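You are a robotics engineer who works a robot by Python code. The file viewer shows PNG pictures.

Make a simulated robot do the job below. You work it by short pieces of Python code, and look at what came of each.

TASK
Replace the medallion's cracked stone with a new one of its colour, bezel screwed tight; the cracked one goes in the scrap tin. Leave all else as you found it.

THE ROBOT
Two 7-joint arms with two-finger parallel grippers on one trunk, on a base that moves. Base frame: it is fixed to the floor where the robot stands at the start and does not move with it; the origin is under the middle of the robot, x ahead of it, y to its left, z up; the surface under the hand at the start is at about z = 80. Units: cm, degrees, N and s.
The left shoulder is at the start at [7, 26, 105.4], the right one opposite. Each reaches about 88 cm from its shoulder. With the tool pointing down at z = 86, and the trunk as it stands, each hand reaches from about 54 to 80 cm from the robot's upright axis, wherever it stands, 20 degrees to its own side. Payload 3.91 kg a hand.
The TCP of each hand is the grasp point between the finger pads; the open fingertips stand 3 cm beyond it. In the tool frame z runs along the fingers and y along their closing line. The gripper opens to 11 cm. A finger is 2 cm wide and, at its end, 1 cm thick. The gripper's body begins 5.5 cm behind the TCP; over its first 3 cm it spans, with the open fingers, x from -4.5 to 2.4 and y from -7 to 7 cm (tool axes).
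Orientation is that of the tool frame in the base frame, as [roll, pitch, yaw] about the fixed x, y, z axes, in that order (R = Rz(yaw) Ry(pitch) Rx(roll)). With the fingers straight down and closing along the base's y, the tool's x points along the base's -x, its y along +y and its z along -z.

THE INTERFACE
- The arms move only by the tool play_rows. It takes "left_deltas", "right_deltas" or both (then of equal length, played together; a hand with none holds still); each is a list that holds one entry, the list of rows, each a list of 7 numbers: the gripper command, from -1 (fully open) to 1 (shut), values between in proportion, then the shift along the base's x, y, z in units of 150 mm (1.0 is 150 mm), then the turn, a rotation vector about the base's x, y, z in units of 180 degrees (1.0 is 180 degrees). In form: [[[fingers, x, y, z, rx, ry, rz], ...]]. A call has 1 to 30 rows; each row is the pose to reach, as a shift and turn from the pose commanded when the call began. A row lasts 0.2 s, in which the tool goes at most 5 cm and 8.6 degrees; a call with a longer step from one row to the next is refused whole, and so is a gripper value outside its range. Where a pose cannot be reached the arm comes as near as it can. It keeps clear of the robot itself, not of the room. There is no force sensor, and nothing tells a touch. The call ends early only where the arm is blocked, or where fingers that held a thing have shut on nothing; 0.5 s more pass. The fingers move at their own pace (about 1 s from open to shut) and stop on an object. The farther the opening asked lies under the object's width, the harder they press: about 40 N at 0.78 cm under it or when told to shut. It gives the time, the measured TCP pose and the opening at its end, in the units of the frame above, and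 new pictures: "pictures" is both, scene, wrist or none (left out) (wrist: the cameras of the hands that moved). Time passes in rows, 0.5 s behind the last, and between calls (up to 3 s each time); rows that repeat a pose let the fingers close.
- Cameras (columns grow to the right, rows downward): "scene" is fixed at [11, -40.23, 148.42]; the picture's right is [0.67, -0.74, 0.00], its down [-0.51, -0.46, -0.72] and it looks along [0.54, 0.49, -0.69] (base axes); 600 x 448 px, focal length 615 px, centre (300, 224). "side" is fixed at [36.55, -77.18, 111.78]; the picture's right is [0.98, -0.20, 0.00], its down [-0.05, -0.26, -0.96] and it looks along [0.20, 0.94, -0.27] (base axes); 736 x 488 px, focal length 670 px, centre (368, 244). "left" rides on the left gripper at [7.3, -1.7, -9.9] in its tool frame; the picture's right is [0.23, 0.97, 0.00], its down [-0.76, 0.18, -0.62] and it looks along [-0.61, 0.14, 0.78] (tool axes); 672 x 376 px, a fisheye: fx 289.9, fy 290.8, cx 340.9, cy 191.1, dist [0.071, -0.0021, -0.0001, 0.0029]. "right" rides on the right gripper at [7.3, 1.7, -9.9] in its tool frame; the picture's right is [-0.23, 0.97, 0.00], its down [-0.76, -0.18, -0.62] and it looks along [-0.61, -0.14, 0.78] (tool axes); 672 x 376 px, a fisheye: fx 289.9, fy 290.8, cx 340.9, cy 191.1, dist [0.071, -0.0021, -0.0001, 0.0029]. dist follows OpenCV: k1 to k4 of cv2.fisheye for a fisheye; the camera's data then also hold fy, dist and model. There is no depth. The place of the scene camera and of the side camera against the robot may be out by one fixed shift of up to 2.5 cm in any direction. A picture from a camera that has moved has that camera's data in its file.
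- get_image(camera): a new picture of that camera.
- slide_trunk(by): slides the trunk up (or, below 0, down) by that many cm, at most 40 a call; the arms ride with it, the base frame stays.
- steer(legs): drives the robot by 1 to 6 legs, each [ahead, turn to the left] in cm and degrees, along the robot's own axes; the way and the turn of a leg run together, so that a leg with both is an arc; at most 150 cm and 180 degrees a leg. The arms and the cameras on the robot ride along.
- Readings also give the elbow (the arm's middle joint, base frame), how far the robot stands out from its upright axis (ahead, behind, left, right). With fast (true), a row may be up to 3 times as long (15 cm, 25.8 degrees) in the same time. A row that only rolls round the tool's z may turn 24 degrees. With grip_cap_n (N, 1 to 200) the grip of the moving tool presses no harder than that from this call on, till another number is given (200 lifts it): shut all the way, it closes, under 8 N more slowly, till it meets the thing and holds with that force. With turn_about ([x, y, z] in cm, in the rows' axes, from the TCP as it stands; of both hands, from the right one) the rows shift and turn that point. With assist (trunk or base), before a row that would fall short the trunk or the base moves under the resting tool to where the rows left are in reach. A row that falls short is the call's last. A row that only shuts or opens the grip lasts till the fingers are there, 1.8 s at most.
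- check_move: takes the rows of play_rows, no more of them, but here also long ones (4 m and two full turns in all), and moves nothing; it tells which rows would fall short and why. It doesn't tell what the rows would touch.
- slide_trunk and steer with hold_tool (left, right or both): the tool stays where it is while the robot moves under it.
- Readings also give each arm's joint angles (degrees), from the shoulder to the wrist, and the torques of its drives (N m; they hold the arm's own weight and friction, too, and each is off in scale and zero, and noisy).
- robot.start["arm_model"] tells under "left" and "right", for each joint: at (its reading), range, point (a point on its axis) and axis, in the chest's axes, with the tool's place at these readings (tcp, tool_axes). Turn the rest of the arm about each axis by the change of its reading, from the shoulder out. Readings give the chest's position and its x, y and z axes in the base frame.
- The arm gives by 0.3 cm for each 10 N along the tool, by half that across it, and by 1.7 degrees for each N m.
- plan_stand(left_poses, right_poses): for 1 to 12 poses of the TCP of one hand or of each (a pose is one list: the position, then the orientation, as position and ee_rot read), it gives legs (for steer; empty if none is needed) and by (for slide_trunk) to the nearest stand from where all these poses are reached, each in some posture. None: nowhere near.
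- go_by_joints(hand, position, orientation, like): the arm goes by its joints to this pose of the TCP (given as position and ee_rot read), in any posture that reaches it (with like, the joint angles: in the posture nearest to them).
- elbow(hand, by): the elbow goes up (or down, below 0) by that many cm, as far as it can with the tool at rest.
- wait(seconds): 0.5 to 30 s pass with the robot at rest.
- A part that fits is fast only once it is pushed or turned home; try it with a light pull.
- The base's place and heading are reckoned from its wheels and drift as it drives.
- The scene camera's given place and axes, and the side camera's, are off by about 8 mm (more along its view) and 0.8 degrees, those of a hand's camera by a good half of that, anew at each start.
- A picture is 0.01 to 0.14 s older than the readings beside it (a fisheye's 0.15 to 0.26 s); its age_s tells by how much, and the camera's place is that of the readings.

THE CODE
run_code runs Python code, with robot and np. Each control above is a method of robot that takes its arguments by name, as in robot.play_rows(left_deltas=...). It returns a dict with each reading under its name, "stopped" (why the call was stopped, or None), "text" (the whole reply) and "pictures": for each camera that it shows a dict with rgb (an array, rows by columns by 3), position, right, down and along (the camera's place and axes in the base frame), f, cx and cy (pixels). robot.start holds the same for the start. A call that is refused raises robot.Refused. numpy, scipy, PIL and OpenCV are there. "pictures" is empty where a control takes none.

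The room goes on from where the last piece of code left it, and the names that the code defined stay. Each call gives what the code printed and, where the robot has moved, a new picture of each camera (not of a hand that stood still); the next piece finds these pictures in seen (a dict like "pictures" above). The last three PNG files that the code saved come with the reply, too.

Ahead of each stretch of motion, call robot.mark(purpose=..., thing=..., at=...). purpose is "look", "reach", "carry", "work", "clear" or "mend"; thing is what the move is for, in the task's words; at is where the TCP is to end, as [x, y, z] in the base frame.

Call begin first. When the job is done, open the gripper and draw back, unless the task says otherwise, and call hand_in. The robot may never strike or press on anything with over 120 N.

Request:
begin()

```text
The code runs in /workdir/runs/start0.
time_s: 0.0
left_position: [60.56, 18.57, 99.73]
left_ee_rot: [-180.0, 0.0, -180.0]
left_width: 10.98
left_joint angles: [123.6, 11.8, -118.6, 69.2, -83.6, 37.7, 141.1]
left_joint torques: [15.98, -0.3, 6.09, -3.96, -0.03, 0.12, 0.07]
left_elbow: [38.9, 30.86, 124.95]
right_position: [57.55, -29.34, 93.34]
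right_ee_rot: [180.0, 0.0, -180.0]
right_width: 11.01
right_joint angles: [118.4, 30.6, -113.8, 85.5, -83.6, 24.8, 141.2]
right_joint torques: [13.62, -0.28, 6.12, -2.52, -0.51, 0.5, 0.03]
right_elbow: [37.66, -42.48, 120.64]
trunk travel left (down, up): [-56.4, 37.6]
robot x, y, heading: [-0.14, -0.11, 0.3]
stands out: [65.9, 28.4, 39.4, 51.0]
chest position: [-0.05, -0.06, 105.37]
chest axes: [[1.0, 0.0, -0.0002], [0.0, 1.0, 0.0001], [0.0002, -0.0001, 1.0]]
at 0 s; pictures: scene, right, left, side
```

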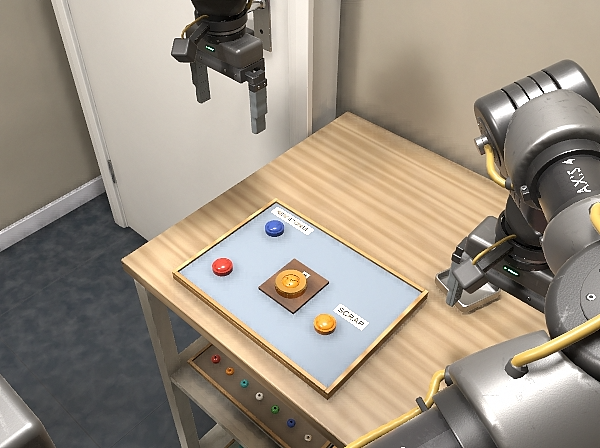

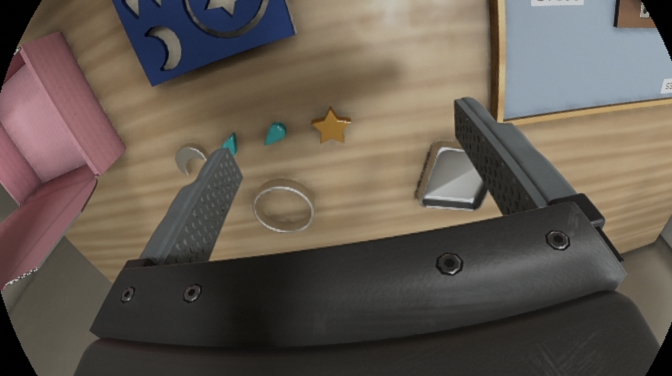

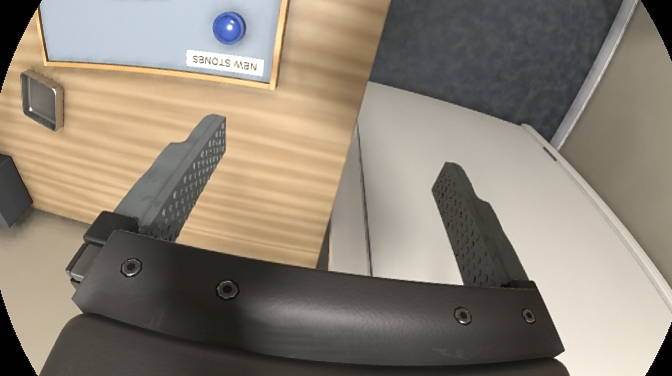

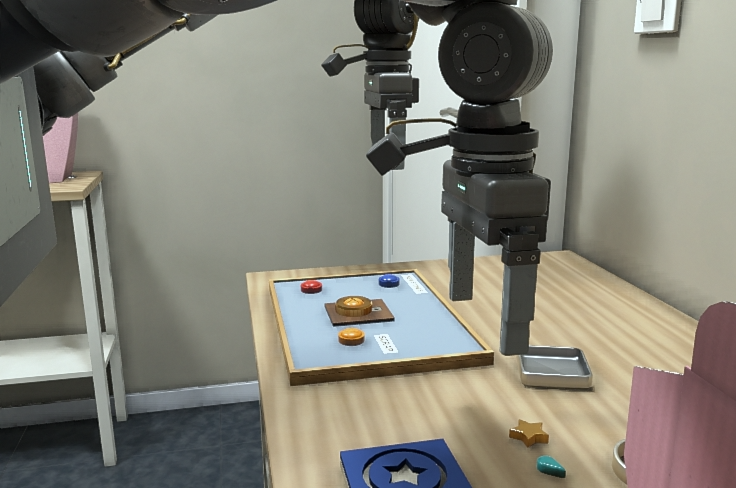

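```python
from PIL import Image
import cv2, json
st=robot.start
print({k:v for k,v in st.items() if k not in('pictures','text')})
P=st['pictures']
for k,v in P.items():
    print(k,{a:b for a,b in v.items() if a!='rgb'})
def crop(p,box,s,name):
    im=Image.fromarray(np.asarray(p['rgb']).astype(np.uint8)).crop(box)
    im=im.resize((int(im.width*s),int(im.height*s)),Image.LANCZOS); im.save(name)
crop(P['scene'],(160,180,520,410),3.5,'a.png')
crop(P['side'],(260,250,620,410),3.5,'b.png')
crop(P['scene'],(250,250,380,345),9,'c.png')
```

```text
{'stopped': None, 'time_s': 0.0, 'left_position': [60.56, 18.57, 99.73], 'left_ee_rot': [-180.0, 0.0, -180.0], 'left_width': 10.98, 'left_joint angles': [123.6, 11.8, -118.6, 69.2, -83.6, 37.7, 141.1], 'left_joint torques': [15.98, -0.3, 6.09, -3.96, -0.03, 0.12, 0.07], 'left_elbow': [38.9, 30.86, 124.95], 'right_position': [57.55, -29.34, 93.34], 'right_ee_rot': [180.0, 0.0, -180.0], 'right_width': 11.01, 'right_joint angles': [118.4, 30.6, -113.8, 85.5, -83.6, 24.8, 141.2], 'right_joint torques': [13.62, -0.28, 6.12, -2.52, -0.51, 0.5, 0.03], 'right_elbow': [37.66, -42.48, 120.64], 'trunk travel left (down, up)': [-56.4, 37.6], 'robot x, y, heading': [-0.14, -0.11, 0.3], 'stands out': [65.9, 28.4, 39.4, 51.0], 'chest position': [-0.05, -0.06, 105.37], 'chest axes': [[1.0, 0.0, -0.0002], [0.0, 1.0, 0.0001], [0.0002, -0.0001, 1.0]], 'arm_model': {'left': {'at': [123.56, 11.83, -118.59, 69.18, -83.65, 37.74, 141.05], 'range': [[-66.0, 170.0], [-23.0, 147.0], [-147.0, 147.0], [2.0, 144.0], [-84.0, 84.0], [-115.0, 115.0], [-172.0, 172.0]], 'point': [[6.98, 18.79, 0.01], [6.98, 26.02, 0.01], [16.24, 28.35, 6.15], [39.12, 31.12, 19.56], [56.75, 15.71, 19.43], [60.44, 18.69, 13.3], [60.44, 18.69, 7.8]], 'axis': [[0.0, -1.0, 0.0001], [-0.553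, 0.0001, 0.8332], [-0.8155, -0.2051, -0.5412], [0.4038, 0.4683, -0.7859], [-0.6149, -0.4972, -0.6122], [-0.6286, 0.7777, -0.0003], [-0.0003, 0.0001, 1.0]], 'slides': [False, False, False, False, False, False, False], 'tcp': [60.45, 18.69, -5.7], 'tool_axes': [[-1.0, 0.0, -0.0003], [0.0, 1.0, -0.0001], [0.0003, -0.0001, -1.0]]}, 'right': {'at': [118.39, 30.58, -113.8, 85.45, -83.65, 24.75, 141.15], 'range': [[-66.0, 170.0], [-23.0, 147.0], [-147.0, 147.0], [2.0, 144.0], [-84.0, 84.0], [-115.0, 115.0], [-172.0, 172.0]], 'point': [[6.98, -18.77, 0.01], [6.98, -26.01, 0.01], [15.57, -31.78, 4.66], [37.5, -42.82, 15.09], [55.0, -27.3, 14.05], [57.53, -29.34, 7.01], [57.53, -29.34, 1.51]], 'axis': [[0.0, -1.0, 0.0001], [0.4756, -0.0001, -0.8797], [0.7573, -0.5088, 0.4095], [-0.2545, 0.3475, 0.9025], [0.7072, -0.5696, 0.4188], [0.6274, 0.7787, -0.0003], [-0.0001, -0.0003, -1.0]], 'slides': [False, False, False, False, False, False, False], 'tcp': [57.52, -29.34, -11.99], 'tool_axes': [[-1.0, 0.0002, 0.0001], [0.0002, 1.0, -0.0003], [-0.0001, -0.0003, -1.0]]}}}
scene {'position': array([ 11.  , -40.23, 148.42]), 'right': array([ 0.6714, -0.7411,  0.    ]), 'down': array([-0.5107, -0.4626, -0.7247]), 'along': array([ 0.5371,  0.4865, -0.6891]), 'f': 615.4, 'cx': 300.0, 'cy': 224.0, 'age_s': 0.076}
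right {'position': array([ 50.41, -27.58, 103.25]), 'right': array([2.265e-01, 9.740e-01, 9.000e-04]), 'down': array([ 0.7616, -0.1778,  0.6232]), 'along': array([ 0.6071, -0.1405, -0.7821]), 'f': 289.9, 'cx': 340.9, 'cy': 191.1, 'fy': 290.8, 'dist': array([ 0.071 , -0.0021, -0.0001,  0.0029]), 'model': 'fisheye', 'age_s': 0.198}
left {'position': array([ 53.2 ,  17.02, 109.53]), 'right': array([-2.274e-01,  9.737e-01, -4.000e-04]), 'down': array([0.7617, 0.1781, 0.623 ]), 'along': array([ 0.6068,  0.1414, -0.7822]), 'f': 289.9, 'cx': 340.9, 'cy': 191.1, 'fy': 290.8, 'dist': array([ 0.071 , -0.0021, -0.0001,  0.0029]), 'model': 'fisheye', 'age_s': 0.215}
side {'position': array([ 36.55, -77.18, 111.78]), 'right': array([ 0.9791, -0.2036,  0.    ]), 'down': array([-0.0546, -0.2625, -0.9634]), 'along': array([ 0.1962,  0.9432, -0.2681]), 'f': 670.4, 'cx': 368.0, 'cy': 244.0, 'age_s': 0.087}
at 0 s; pictures: a.png, b.png, c.png
```

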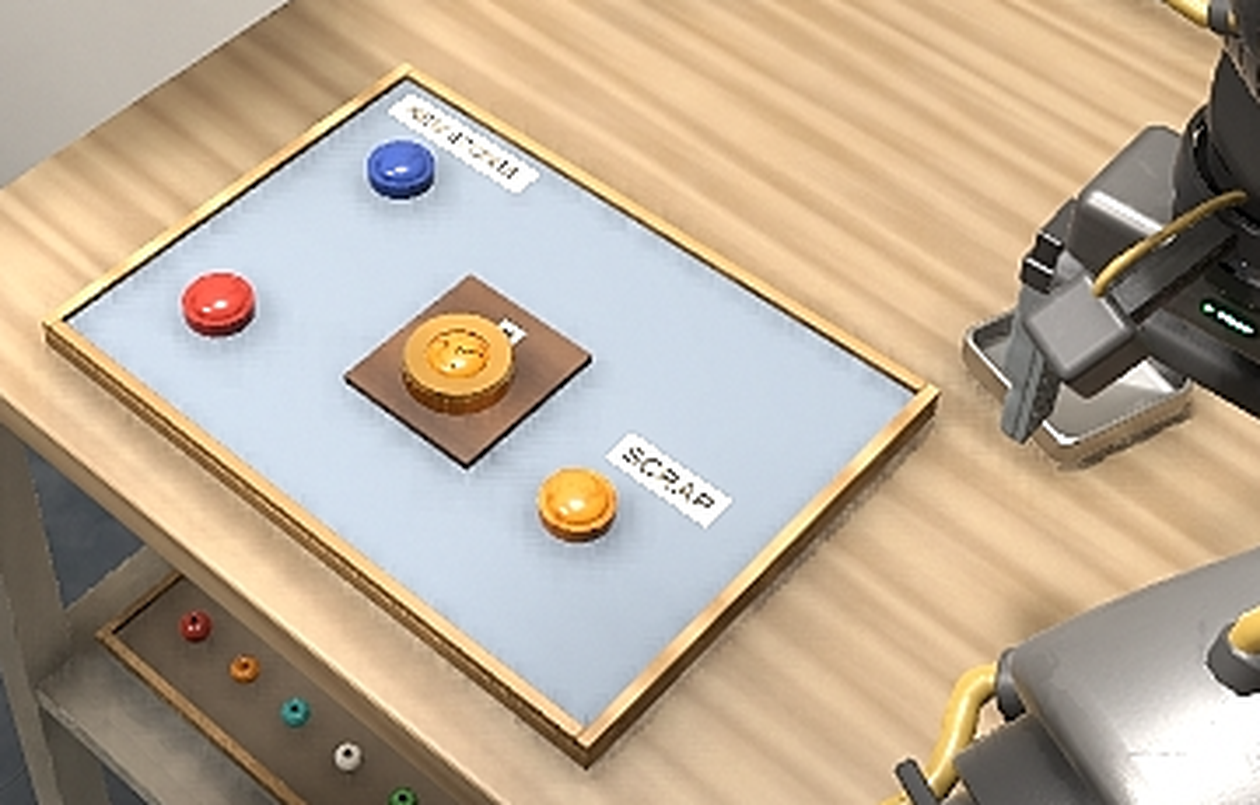

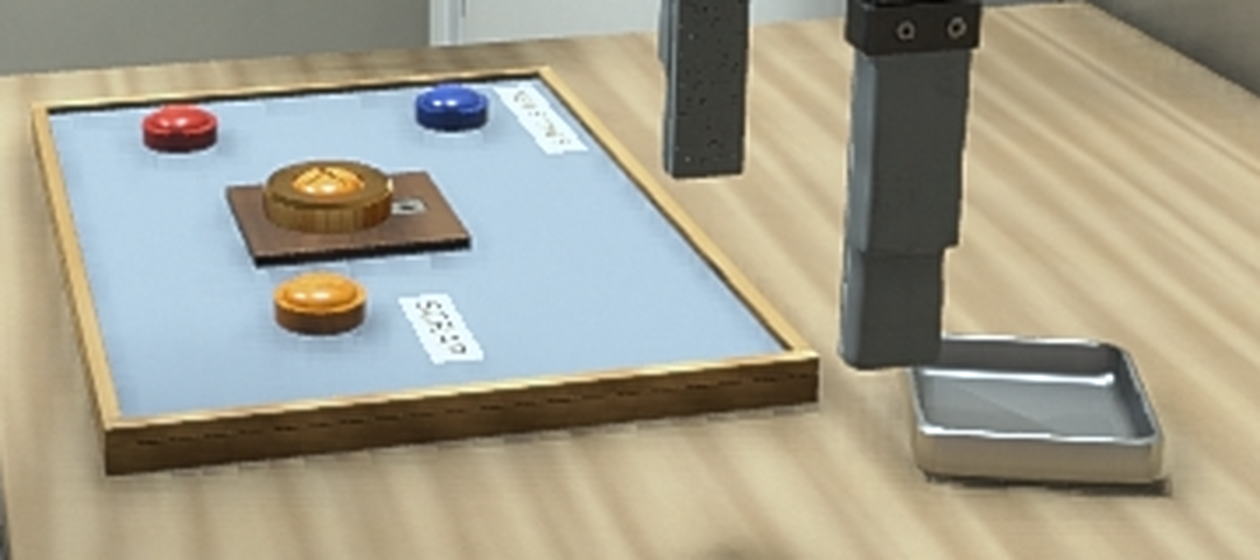

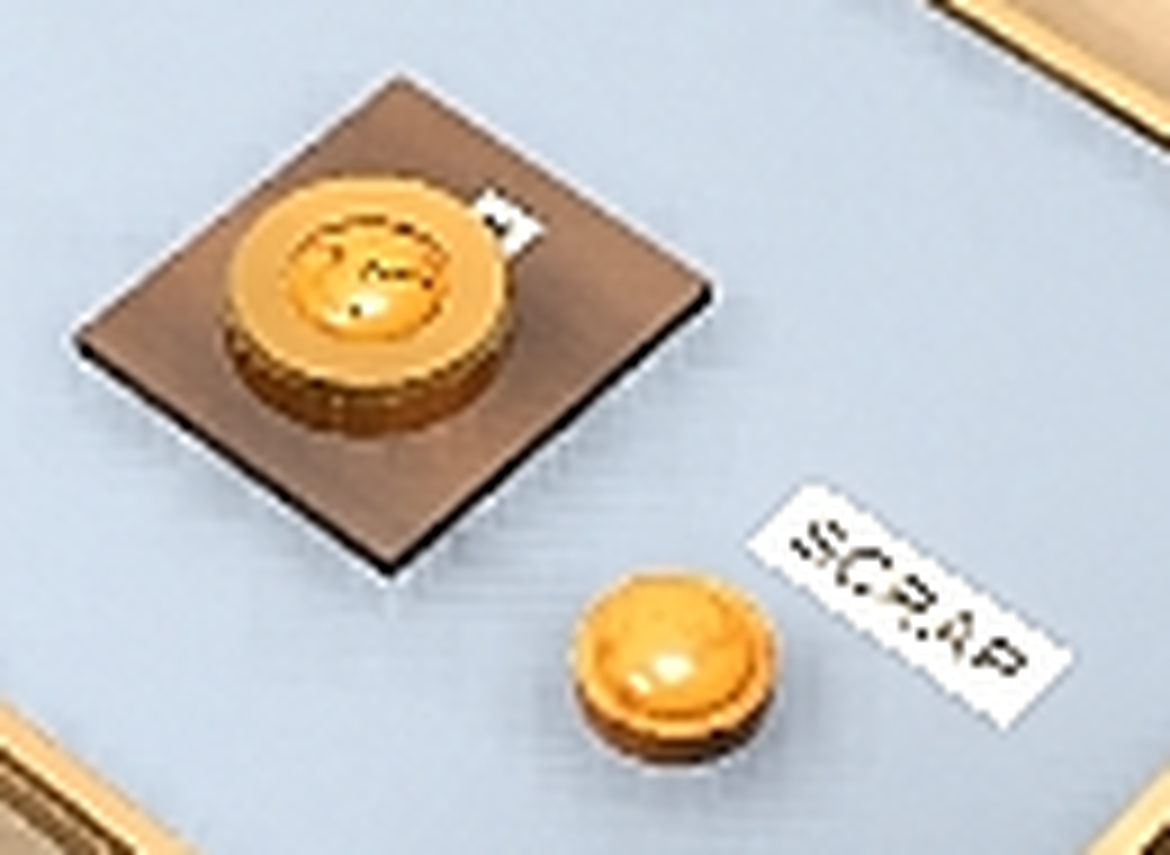

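```python
from scipy.spatial.transform import Rotation as Rot
from scipy.optimize import least_squares
def ray(p,u,v):
    R=np.array([p['right'],p['down'],p['along']]).T
    if p.get('model')=='fisheye':
        K=np.array([[p['f'],0,p['cx']],[0,p['fy'],p['cy']],[0,0,1.]])
        xd=(u-p['cx'])/p['f']; yd=(v-p['cy'])/p['fy']; td=np.hypot(xd,yd); t=td
        k=p['dist']
        for i in range(20):
            t=t-(t*(1+k[0]*t**2+k[1]*t**4+k[2]*t**6+k[3]*t**8)-td)/(1+3*k[0]*t**2+5*k[1]*t**4+7*k[2]*t**6+9*k[3]*t**8)
        d=np.array([np.sin(t)*xd/max(td,1e-9),np.sin(t)*yd/max(td,1e-9),np.cos(t)])
    else:
        d=np.array([(u-p['cx'])/p['f'],(v-p['cy'])/p['f'],1.]); d/=np.linalg.norm(d)
    return np.array(p['position'],float),R@d
def proj(p,X):
    X=np.atleast_2d(np.array(X,float))
    R=np.array([p['right'],p['down'],p['along']])
    c=(X-p['position'])@R.T
    if p.get('model')=='fisheye':
        r=np.hypot(c[:,0],c[:,1]); t=np.arctan2(r,c[:,2]); k=p['dist']
        td=t*(1+k[0]*t**2+k[1]*t**4+k[2]*t**6+k[3]*t**8)
        return np.c_[p['cx']+p['f']*td*c[:,0]/r,p['cy']+p['fy']*td*c[:,1]/r]
    return np.c_[p['cx']+p['f']*c[:,0]/c[:,2],p['cy']+p['f']*c[:,1]/c[:,2]]
def onz(p,u,v,z):
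    o,d=ray(p,u,v); return o+d*(z-o[2])/d[2]
def tri(*obs):
    A=np.zeros((3,3));b=np.zeros(3);rs=[]
    for p,u,v in obs:
        o,d=ray(p,u,v); M=np.eye(3)-np.outer(d,d); A+=M;b+=M@o; rs.append((o,M))
    X=np.linalg.solve(A,b)
    return X.round(2),[round(float(np.linalg.norm(M@(X-o))),2) for o,M in rs]
S,D=P['scene'],P['side']
a=lambda x,y:(S,160+x/3.5-.5,180+y/3.5-.5)
b=lambda x,y:(D,260+x/3.5-.5,250+y/3.5-.5)
c=lambda x,y:(S,250+x/9-.5,250+y/9-.5)
print('tray nl',tri(a(43,323),b(32,104)))
print('tray fl',tri(a(405,65),b(547,68)))
print('tray fr',tri(a(940,391),b(818,355)))
print('tray nr',tri(a(587,747),b(105,430)))
print('tray nr bottom',tri(a(587,768),b(107,474)))
print('plate nl',tri(c(73,338),b(226,187)))
print('plate fl',tri(c(400,72),b(428,172)))
print('plate fr',tri(c(713,284),b(470,238)))
print('plate nr',tri(c(388,563),b(256,257)))
print('bezel top',tri(c(369,280),b(328,182)))
print('amber',tri(c(675,655),b(320,294)))
print('red',tri(a(219,299),b(180,124)))
print('blue',tri(a(401,165),b(451,103)))
crop(P['right'],(400,0,672,230),4,'a.png')
crop(P['left'],(0,0,320,160),4,'b.png')
crop(P['side'],(315,285,410,355),12,'c.png')
```

```text
tray nl (array([41.79, 12.97, 82.31]), [0.84, 0.84])
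tray fl (array([63.14, 13.03, 82.46]), [0.85, 0.85])
tray fr (array([ 63.34, -16.18,  82.44]), [0.77, 0.77])
tray nr (array([ 41.98, -16.1 ,  82.08]), [0.81, 0.81])
tray nr bottom (array([ 42.  , -16.14,  80.73]), [0.82, 0.82])
plate nl (array([47.99,  1.81, 82.39]), [0.82, 0.82])
plate fl (array([55.5 ,  1.87, 82.42]), [0.86, 0.86])
plate fr (array([55.42, -4.85, 82.46]), [0.85, 0.85])
plate nr (array([48.07, -4.76, 82.32]), [0.83, 0.83])
bezel top (array([51.15, -1.5 , 83.59]), [0.85, 0.85])
amber (array([49.42, -9.24, 82.74]), [0.81, 0.81])
red (array([47.21,  8.29, 82.72]), [0.91, 0.91])
blue (array([57.89,  8.21, 82.87]), [0.88, 0.88])
at 0 s; pictures: a.png, b.png, c.png
```

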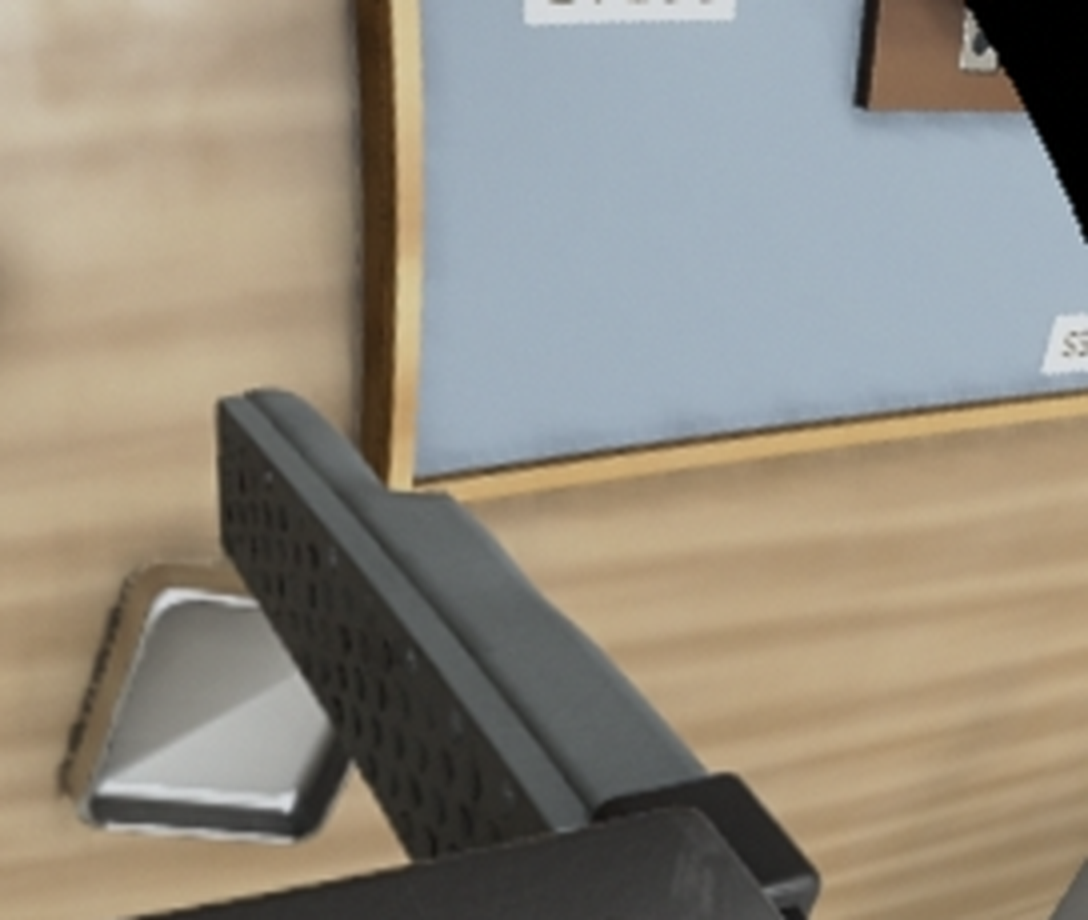

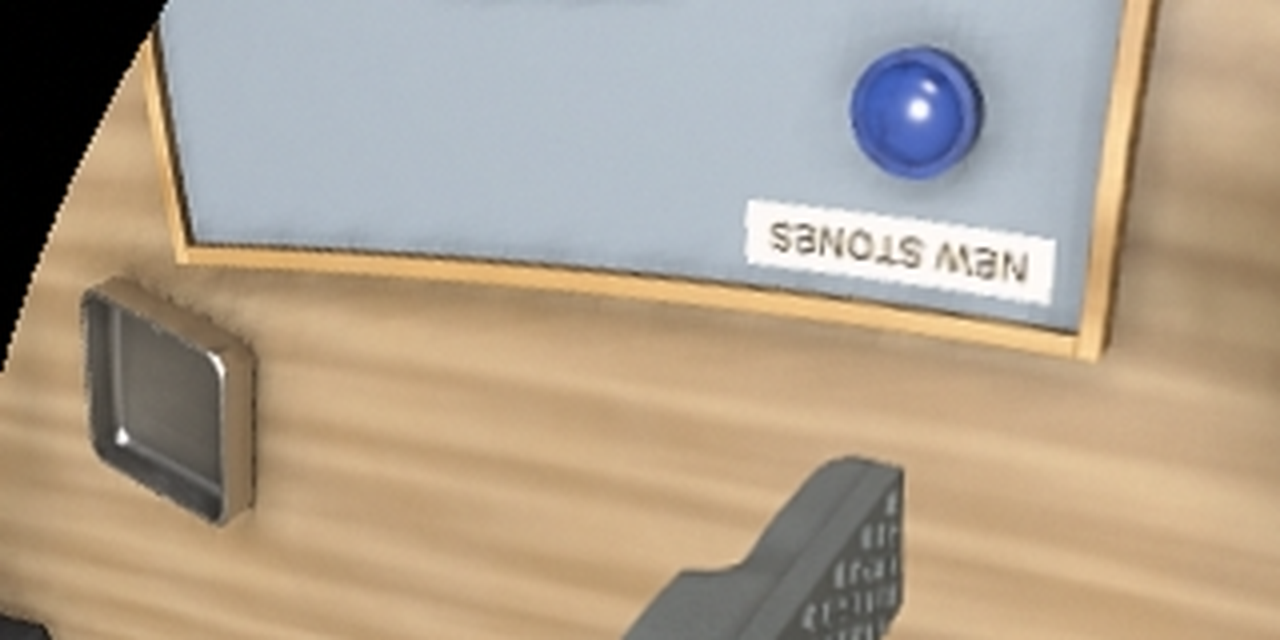

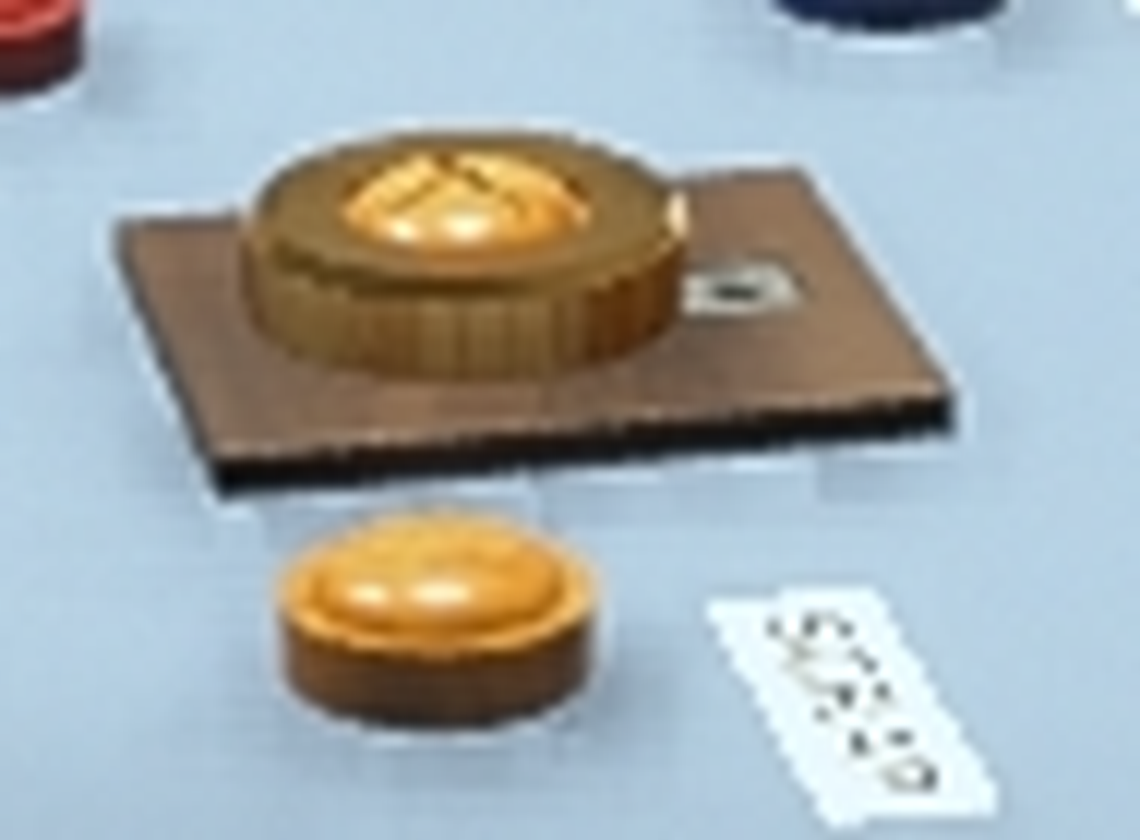

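```python
from PIL import ImageDraw
def RT(e): return Rot.from_euler('xyz',e,degrees=True).as_matrix()
def tips(r,h):
    p=np.array(r[h+'_position']);R=RT(r[h+'_ee_rot']);w=r[h+'_width']/2
    return np.array([p+R@np.array([x,s*y,3]) for s in(-1,1) for x in(-1,1) for y in(w,w+1)])
def view(p,box,s,name,pts=None,grid=None):
    im=Image.fromarray(np.asarray(p['rgb']).astype(np.uint8)).crop(box)
    im=im.resize((int(im.width*s),int(im.height*s)),Image.BICUBIC); d=ImageDraw.Draw(im)
    if pts is not None:
        for u,v in proj(p,pts):
            x=(u+.5-box[0])*s;y=(v+.5-box[1])*s
            d.ellipse([x-2,y-2,x+2,y+2],fill=(255,0,255))
    if name: im.save(name)
    return im
T=np.r_[tips(st,'left'),tips(st,'right')]
view(S,(180,60,290,150),10,'a.png',T)
view(D,(430,260,550,370),9,'b.png',T)
view(P['left'],(150,90,520,230),3.5,'c.png',T)
print(proj(S,T).round(1),proj(D,T).round(1))
```

```text
[[261.4 133.7]
 [266.4 136.4]
 [251.5 139.7]
 [256.5 142.5]
 [210.4 105.6]
 [206.  103.2]
 [200.4 110.9]
 [196.1 108.5]
 [552.1 362.2]
 [560.7 367.4]
 [543.9 373.8]
 [552.5 379.2]
 [465.5 309.5]
 [458.2 305.1]
 [456.5 319.5]
 [449.2 314.9]] [[411.5 168.7]
 [413.5 169.9]
 [397.7 169.2]
 [399.5 170.4]
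 [392.9 157.7]
 [391.4 156.8]
 [380.4 158.1]
 [378.9 157.2]
 [541.3 355.8]
 [547.4 361.6]
 [516.2 358.2]
 [521.8 364. ]
 [486.6 304.5]
 [482.5 300.7]
 [465.5 306.1]
 [461.7 302.3]]
at 0 s; pictures: a.png, b.png, c.png
```

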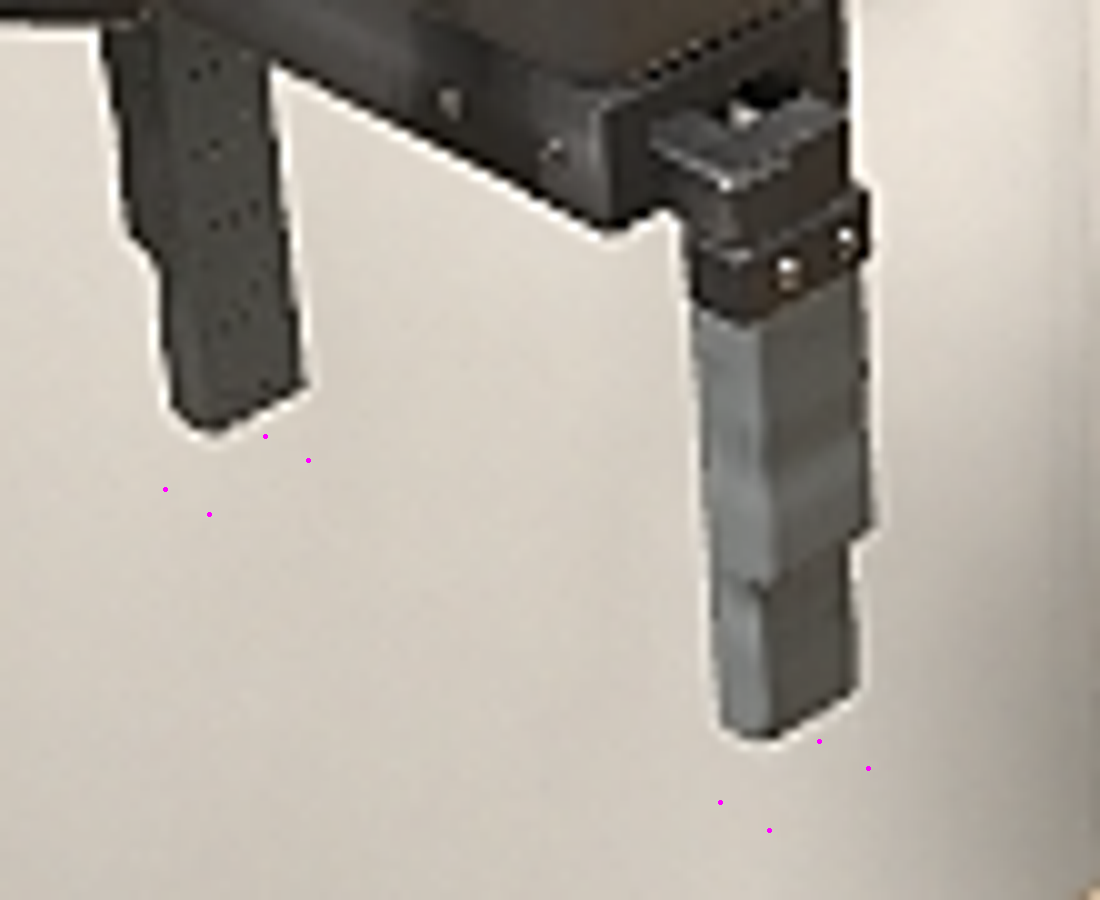

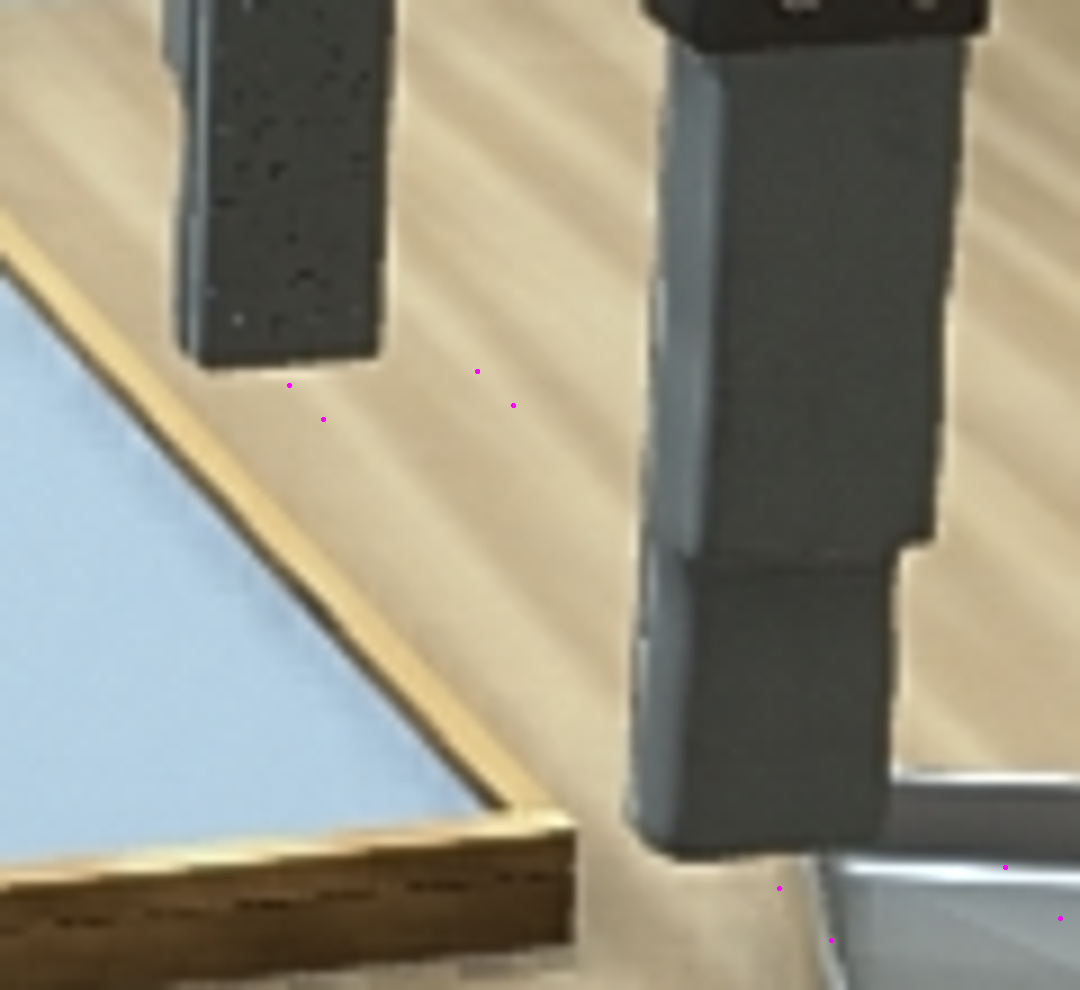

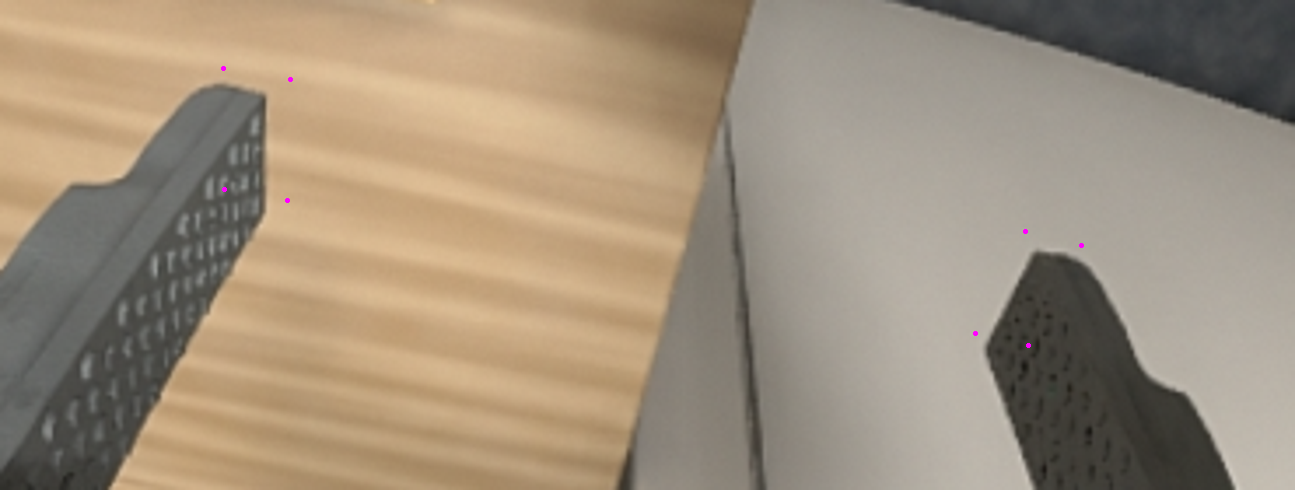

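```python
view(P['right'],(190,80,510,200),4,'a.png',T)
view(D,(355,120,425,180),12,'b.png',T)
view(S,(420,255,510,325),11,'c.png',T)
```

```text
at 0 s; pictures: a.png, b.png, c.png
```

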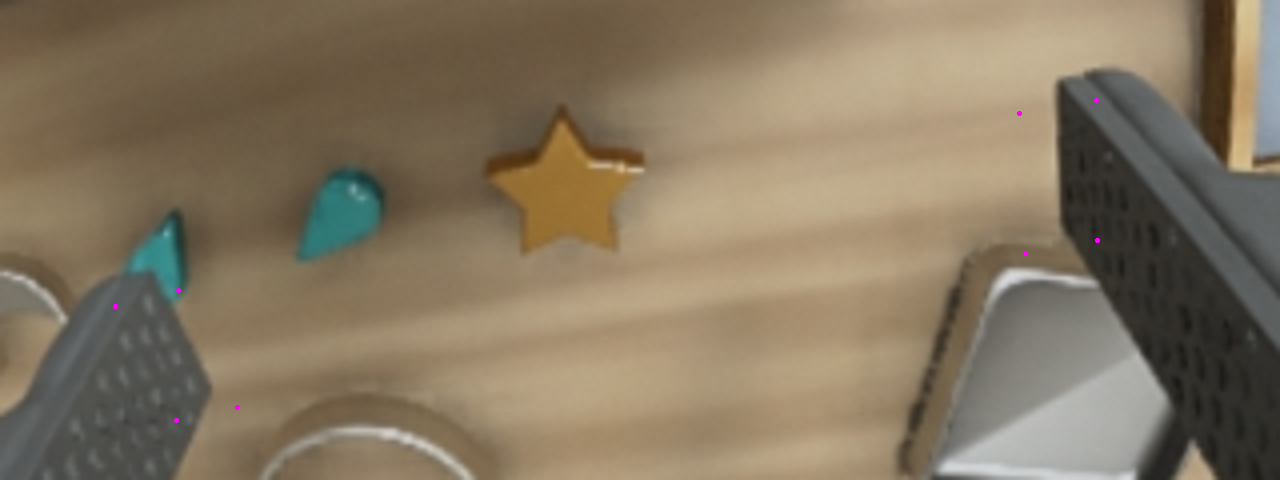

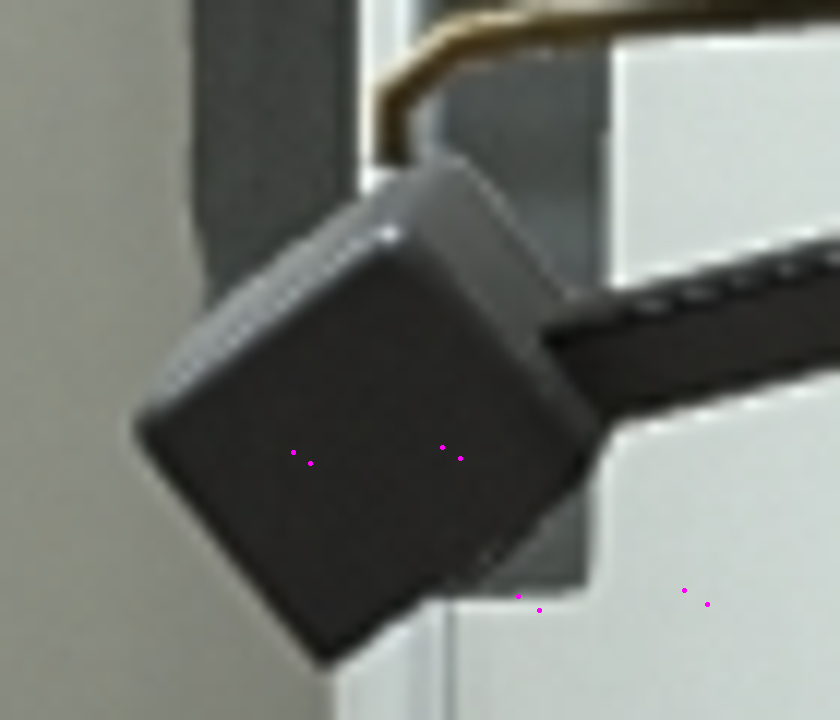

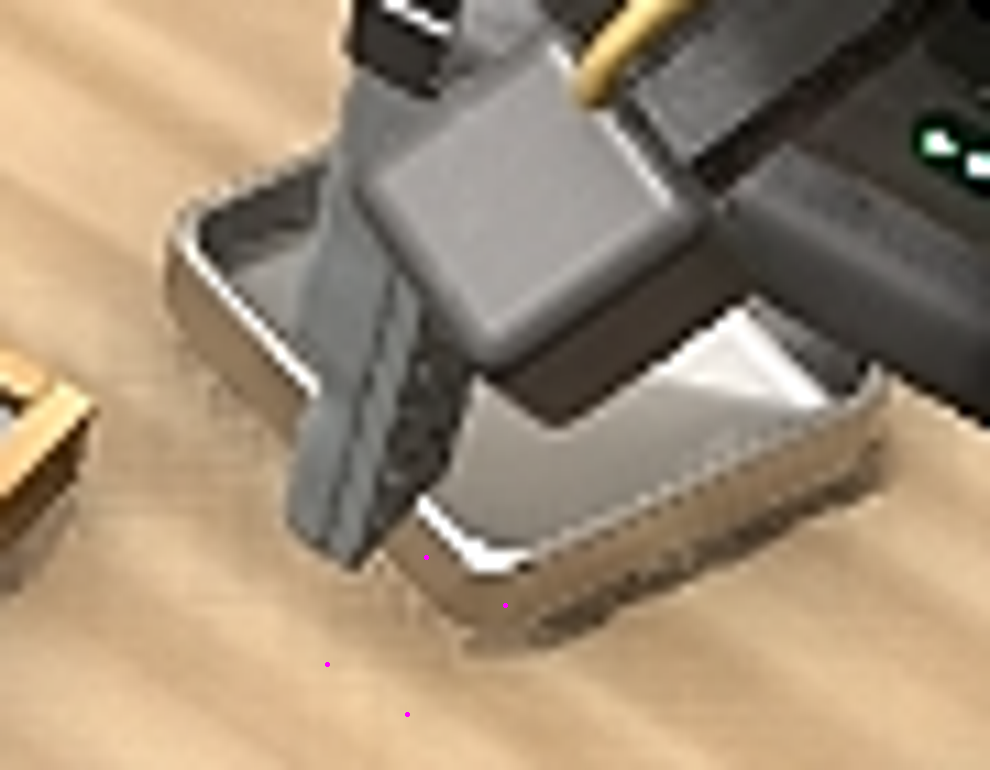

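```python
def px(box,s,x,y): return (box[0]+x/s-.5,box[1]+y/s-.5)
CAMS=['scene','side','left','right']
def corr(p,c):
    q=dict(p);R=np.array([p['right'],p['down'],p['along']]).T
    q['position']=np.array(p['position'])+R@c[:3]
    R2=R@Rot.from_rotvec(np.radians(c[3:])).as_matrix()
    q['right'],q['down'],q['along']=R2.T
    return q
MOUNT={'left':np.array([7.26,-1.69,-9.88]),'right':np.array([7.26,1.69,-9.88])}
R0=RT([180,0,180])
CR={}
for h in('left','right'):
    Rc=np.array([P[h]['right'],P[h]['down'],P[h]['along']]).T
    CR[h]=R0.T@Rc
def toolof(p,h):
    Rc=np.array([p['right'],p['down'],p['along']]).T; R=Rc@np.linalg.inv(CR[h])
    return np.array(p['position'])-R@MOUNT[h],R
TL,TR=toolof(P['left'],'left'),toolof(P['right'],'right');print(TL[0],TR[0])
OBS=[] # (cam, pic, key or (tool pose, width, sx, sy), u, v, sigma)
def add(cam,p,key,uv,s=0.6): OBS.append((cam,p,key,uv[0],uv[1],s))
for k,A,B in [('tnl',a(43,323),b(32,104)),('tfl',a(405,65),b(547,68)),('tfr',a(940,391),b(818,355)),('tnr',a(587,747),b(105,430)),('tnrb',a(587,768),b(107,474)),
  ('pnl',c(73,338),b(226,187)),('pfl',c(400,72),b(428,172)),('pfr',c(713,284),b(470,238)),('pnr',c(388,563),b(256,257)),('bez',c(369,280),b(328,182)),('amber',c(675,655),b(320,295)),('red',a(219,299),b(180,124)),('blue',a(401,165),b(451,103))]:
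    add('scene',S,k,A[1:]);add('side',D,k,B[1:])
L_,R_=P['left'],P['right']
add('left',L_,'tfl',px((0,0),4,1102,361),1);add('left',L_,'tfr',px((0,0),4,178,264),1);add('left',L_,'blue',px((0,0),4,914,112),1)
add('right',R_,'pfr',px((400,0),4,868,110),1)
fk=lambda T,w,sx,sy:(T,w,sx,sy)
for (x,y,sx,sy) in[(266,95,1,-1),(265,215,-1,-1),(1036,251,1,1),(986,348,-1,1)]: add('left',L_,fk(TL,11,sx,sy),px((150,90),3.5,x,y),.7)
for (x,y,sx,sy) in[(152,273,1,-1),(212,388,-1,-1),(1058,81,1,1),(1062,224,-1,1)]: add('right',R_,fk(TR,11,sx,sy),px((190,80),4,x,y),.7)
add('scene',S,fk(TL,11,1,1),px((180,60),10,212,439));add('scene',S,fk(TL,11,-1,1),px((180,60),10,308,386))
add('scene',S,fk(TR,11,1,1),px((420,255),11,352,573))
add('side',D,fk(TR,11,1,1),px((430,260),9,200,369));add('side',D,fk(TR,11,-1,1),px((430,260),9,381,357))
add('side',D,fk(TR,12.6,-1,-1),px((430,260),9,886,845),1.5)
add('side',D,fk(TL,12.6,-1,-1),px((355,120),12,590,592),1)
def BA(verbose=True):
    global CC,LM,FG
    keys=sorted({o[2] for o in OBS if isinstance(o[2],str)})
    x0=[]
    for k in keys:
        x0+=list(tri(*[(o[1],o[3],o[4]) for o in OBS if isinstance(o[2],str) and o[2]==k])[0])
    x0=np.r_[np.zeros(24),1,3,0,x0]
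    def f(x):
        cc={n:x[6*i:6*i+6] for i,n in enumerate(CAMS)};fg=x[24:27];lm=dict(zip(keys,x[27:].reshape(-1,3)))
        r=[];cache={}
        for cam,p,k,u,v,s in OBS:
            if id(p) not in cache: cache[id(p)]=corr(p,cc[cam])
            X=lm[k] if isinstance(k,str) else k[0][0]+k[0][1]@np.array([k[2]*fg[0],k[3]*(k[1]/2+fg[2]),fg[1]])
            r+=list((proj(cache[id(p)],X)[0]-[u,v])/s)
        for n in CAMS:
            r+=list(cc[n]/(np.array([1.5]*3+[.8]*3) if n in('scene','side') else np.array([.35]*3+[.4]*3)))
        r+=list((fg-[1,3,0])/[.05,.05,.05])
        return np.array(r)
    s=least_squares(f,x0,loss='soft_l1',f_scale=2);x=s.x
    CC={n:x[6*i:6*i+6] for i,n in enumerate(CAMS)};FG=x[24:27];LM=dict(zip(keys,x[27:].reshape(-1,3)))
    sd=np.sqrt(np.diag(np.linalg.inv(s.jac.T@s.jac)))[27:].reshape(-1,3)
    if verbose:
        print({k:v.round(2) for k,v in CC.items()},FG.round(3))
        for k,e in zip(keys,sd): print(k,LM[k].round(2),e.round(2))
        r=f(x)[:2*len(OBS)].reshape(-1,2);print('rms',np.sqrt((r**2).mean()))
        for o,e in zip(OBS,r):
            if np.abs(e).max()>2: print('bad',o[0],o[2] if isinstance(o[2],str) else o[2][1:],e.round(1))
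BA()
```

```text
[60.46 18.71 99.65] [ 57.67 -29.27  93.37]
{'scene': array([ 0.87,  0.95, -1.14, -0.22, -0.51, -0.26]), 'side': array([ 1.38,  0.09, -1.42, -0.14, -0.21,  0.21]), 'left': array([ 0.25, -0.42,  0.38, -0.21, -0.09,  0.05]), 'right': array([ 0.08,  0.24,  0.93, -0.15, -0.1 , -0.17])} [0.955 2.984 0.103]
amber [49.65 -9.92 81.94] [0.12 0.15 0.16]
bez [51.38 -2.02 82.78] [0.12 0.17 0.17]
blue [58.18  7.94 81.95] [0.11 0.09 0.14]
pfl [55.79  1.47 81.54] [0.13 0.17 0.17]
pfr [55.75 -5.38 81.62] [0.1  0.15 0.15]
pnl [48.15  1.34 81.58] [0.13 0.19 0.2 ]
pnr [48.25 -5.37 81.54] [0.12 0.17 0.18]
red [47.33  7.97 81.87] [0.13 0.22 0.22]
tfl [63.58 12.98 81.44] [0.13 0.11 0.16]
tfr [ 63.83 -16.92  81.6 ] [0.11 0.14 0.13]
tnl [41.78 12.71 81.48] [0.14 0.26 0.26]
tnr [ 42.1  -16.96  81.4 ] [0.14 0.15 0.19]
tnrb [ 42.11 -17.    80.03] [0.15 0.15 0.2 ]
rms 0.2805917595590052
at 0 s; pictures: none, as the robot has not moved
```

```python
cmd={'left':dict(p=np.array([60.48,18.68,99.67]),yaw=0.,g=-1.),'right':dict(p=np.array([57.58,-29.31,93.36]),yaw=0.,g=-1.)}
def G(w): return float(np.clip(1-2*w/11.,-1,1))
def mkrows(h,poses):
    c=cmd[h]
    return [[float(g),*[float(v) for v in (np.array(p)-c['p'])/15],0.,0.,float((y-c['yaw'])/180)] for p,y,g in poses]
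def chk(h,poses):
    r=robot.check_move(**{h+'_deltas':[mkrows(h,poses)]});print(r['text']);return r
p0=cmd['left']['p'];M=np.array([51.38,-2.02,85.0])
poses=[(p0+(M-p0)*t,-240*t,-1) for t in np.linspace(0,1,13)[1:]]+[(M,-240-10*i,-1) for i in range(1,14)]
chk('left',poses)
poses=[(p0+(M-p0)*t,0,-1) for t in np.linspace(0,1,7)[1:]]+[(M,5*i,-1) for i in range(1,14)]
chk('left',poses)
chk('right',[([54,-15,91],0,-1),([51.4,-2,89],0,-1),([51.4,-2,85],0,-1),([51.4,-2,89],0,-1),([67.5,-21,89],0,-1),([67.5,-21,83.5],0,-1),([67.5,-21,89],0,-1),([49.65,-9.9,88],0,-1),([49.65,-9.9,84.3],0,-1)])
Sc,Dc,Lc,Rc=[corr(P[k],CC[k]) for k in CAMS]
for x,y in[(914,432),(1163,442),(1122,342)]: print(onz(Dc,*b(x,y)[1:],81.5).round(2))
for x,y in[(82,290),(222,352),(222,524),(92,452)]: print(onz(Lc,*px((0,0),4,x,y),81.5).round(2))
for x,y in[(178,225),(485,572),(885,395)]: print(onz(Sc,*px((420,255),11,x,y),81.5).round(2))
```

```text
every row is in reach
left hand would fall short: row 6, 7, 8, 9, 10, 11, 12, 13, 14, 15, 16, 17, 18, 19 (row 6: joint 5, 7 at its end (1 is at the shoulder); short by 1.2 cm and 0.0 degrees; another posture of the arm reaches the last pose; with assist the robot looks for a place from which the rows are in reach)
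right hand would fall short: row 2, 3, 4, 8, 9 (row 2: joint 5, 7 at its end (1 is at the shoulder); short by 3.3 cm and 0.0 degrees; another posture of the arm reaches the last pose; with assist the robot looks for a place from which the rows are in reach)
[ 64.68 -22.13  81.5 ]
[ 71.28 -24.18  81.5 ]
[ 73.51 -17.76  81.5 ]
[ 64.85 -22.25  81.5 ]
[ 66.62 -15.79  81.5 ]
[ 73.08 -18.17  81.5 ]
[ 70.93 -24.4   81.5 ]
[ 67.2  -15.98  81.5 ]
[ 64.92 -22.07  81.5 ]
[ 70.89 -24.3   81.5 ]
at 0 s; pictures: scene, side
```

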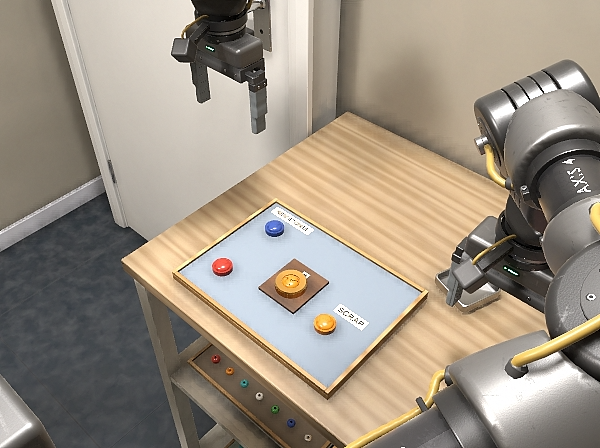

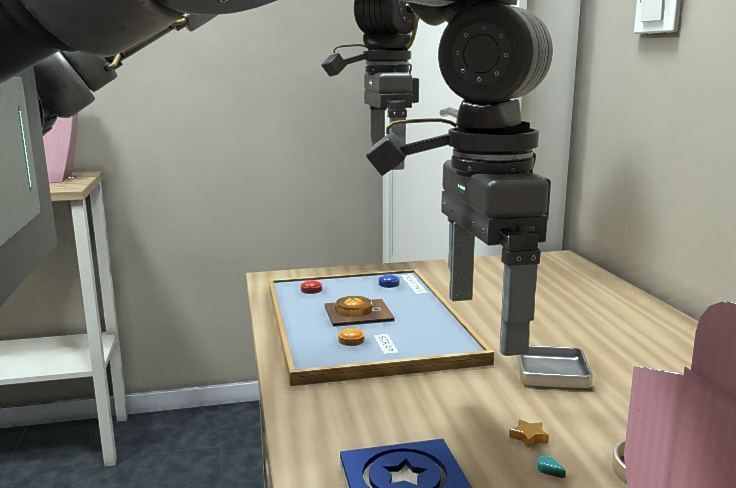

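```python
LOG=[]
def rep(r,hs):
    for h in hs:
        print(h,'t',r['time_s'],'cmd',cmd[h]['p'].round(2),round(cmd[h]['yaw'],1),'| pos',r[h+'_position'],'rot',r[h+'_ee_rot'],'w',r[h+'_width'],'\n   q',r[h+'_joint angles'],'tq',r[h+'_joint torques'],'chest',r['chest position'][2],'stopped',r['stopped'])
def play(left=None,right=None,**kw):
    args={};hs=[]
    for h,ps in(('left',left),('right',right)):
        if ps is not None: args[h+'_deltas']=[mkrows(h,ps)];hs.append(h)
    r=robot.play_rows(**args,**kw)
    for h,ps in(('left',left),('right',right)):
        if ps is not None: cmd[h]=dict(p=np.array(ps[-1][0],float),yaw=float(ps[-1][1]),g=float(ps[-1][2]))
    LOG.append(({h:dict(cmd[h]) for h in cmd},r));rep(r,hs)
    if r['stopped']: print(r['text'])
    return r
def line(h,p=None,yaw=None,g=None,n=5,start=None,ease=False):
    c=cmd[h] if start is None else dict(p=np.array(start[0]),yaw=start[1],g=start[2])
    p=c['p'] if p is None else np.array(p,float);yaw=c['yaw'] if yaw is None else yaw;g=c['g'] if g is None else g
    ts=np.linspace(0,1,n+1)[1:]
    if ease: ts=ts*ts*(3-2*ts)
    return [(c['p']+(p-c['p'])*t,c['yaw']+(yaw-c['yaw'])*t,c['g']+(g-c['g'])*t) for t in ts]
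robot.mark(purpose='reach',thing='bezel',at=[51.4,-2.0,85.0])
r=play(left=line('left',[53.5,3,93],-168,G(8.5),n=20),pictures='both')
r1=r
```

```text
left t 4.5 cmd [53.5  3.  93. ] -168.0 | pos [53.47, 2.9, 93.07] rot [-179.9, 0.0, 12.1] w 8.6 
   q [129.9, -3.8, -130.2, 89.2, -47.2, 40.2, 16.0] tq [13.88, 3.49, 5.27, -4.19, -0.01, -0.07, 0.12] chest 105.4 stopped None
at 4 s; pictures: scene, left, side
```

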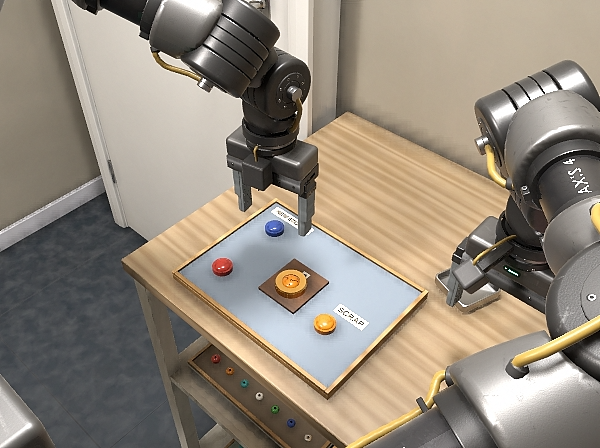

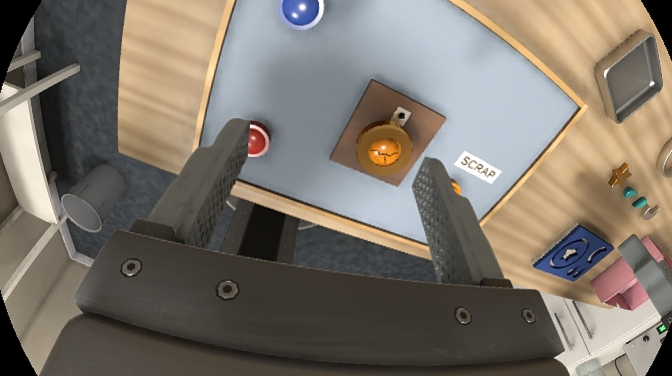

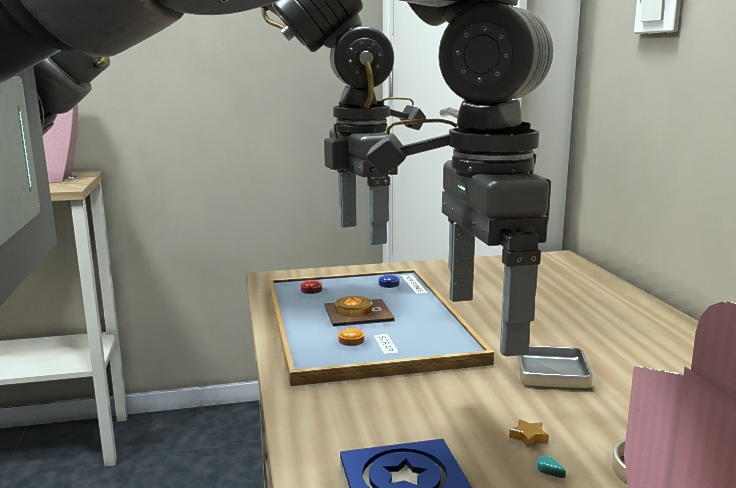

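```python
V1=dict(seen)
view(V1['left'],(320,70,460,200),8,'a.png')
view(V1['side'],(330,200,400,255),12,'b.png')
view(V1['scene'],(230,185,325,245),12,'c.png')
print(toolof(V1['left'],'left')[0],toolof(r1['pictures']['left'],'left')[0])
for k in['pnl','pfl','pfr','pnr','bez']: print(k,((proj(corr(V1['left'],CC['left']),LM[k])[0]+.5-[320,70])*8).round())
```

```text
[53.63937102  2.99234853 93.08564119] [53.63937102  2.99234853 93.08564119]
pnl [ 72. 717.]
pfl [399.  71.]
pfr [999. 387.]
pnr [614. 922.]
bez [511. 656.]
at 4 s; pictures: a.png, b.png, c.png
```

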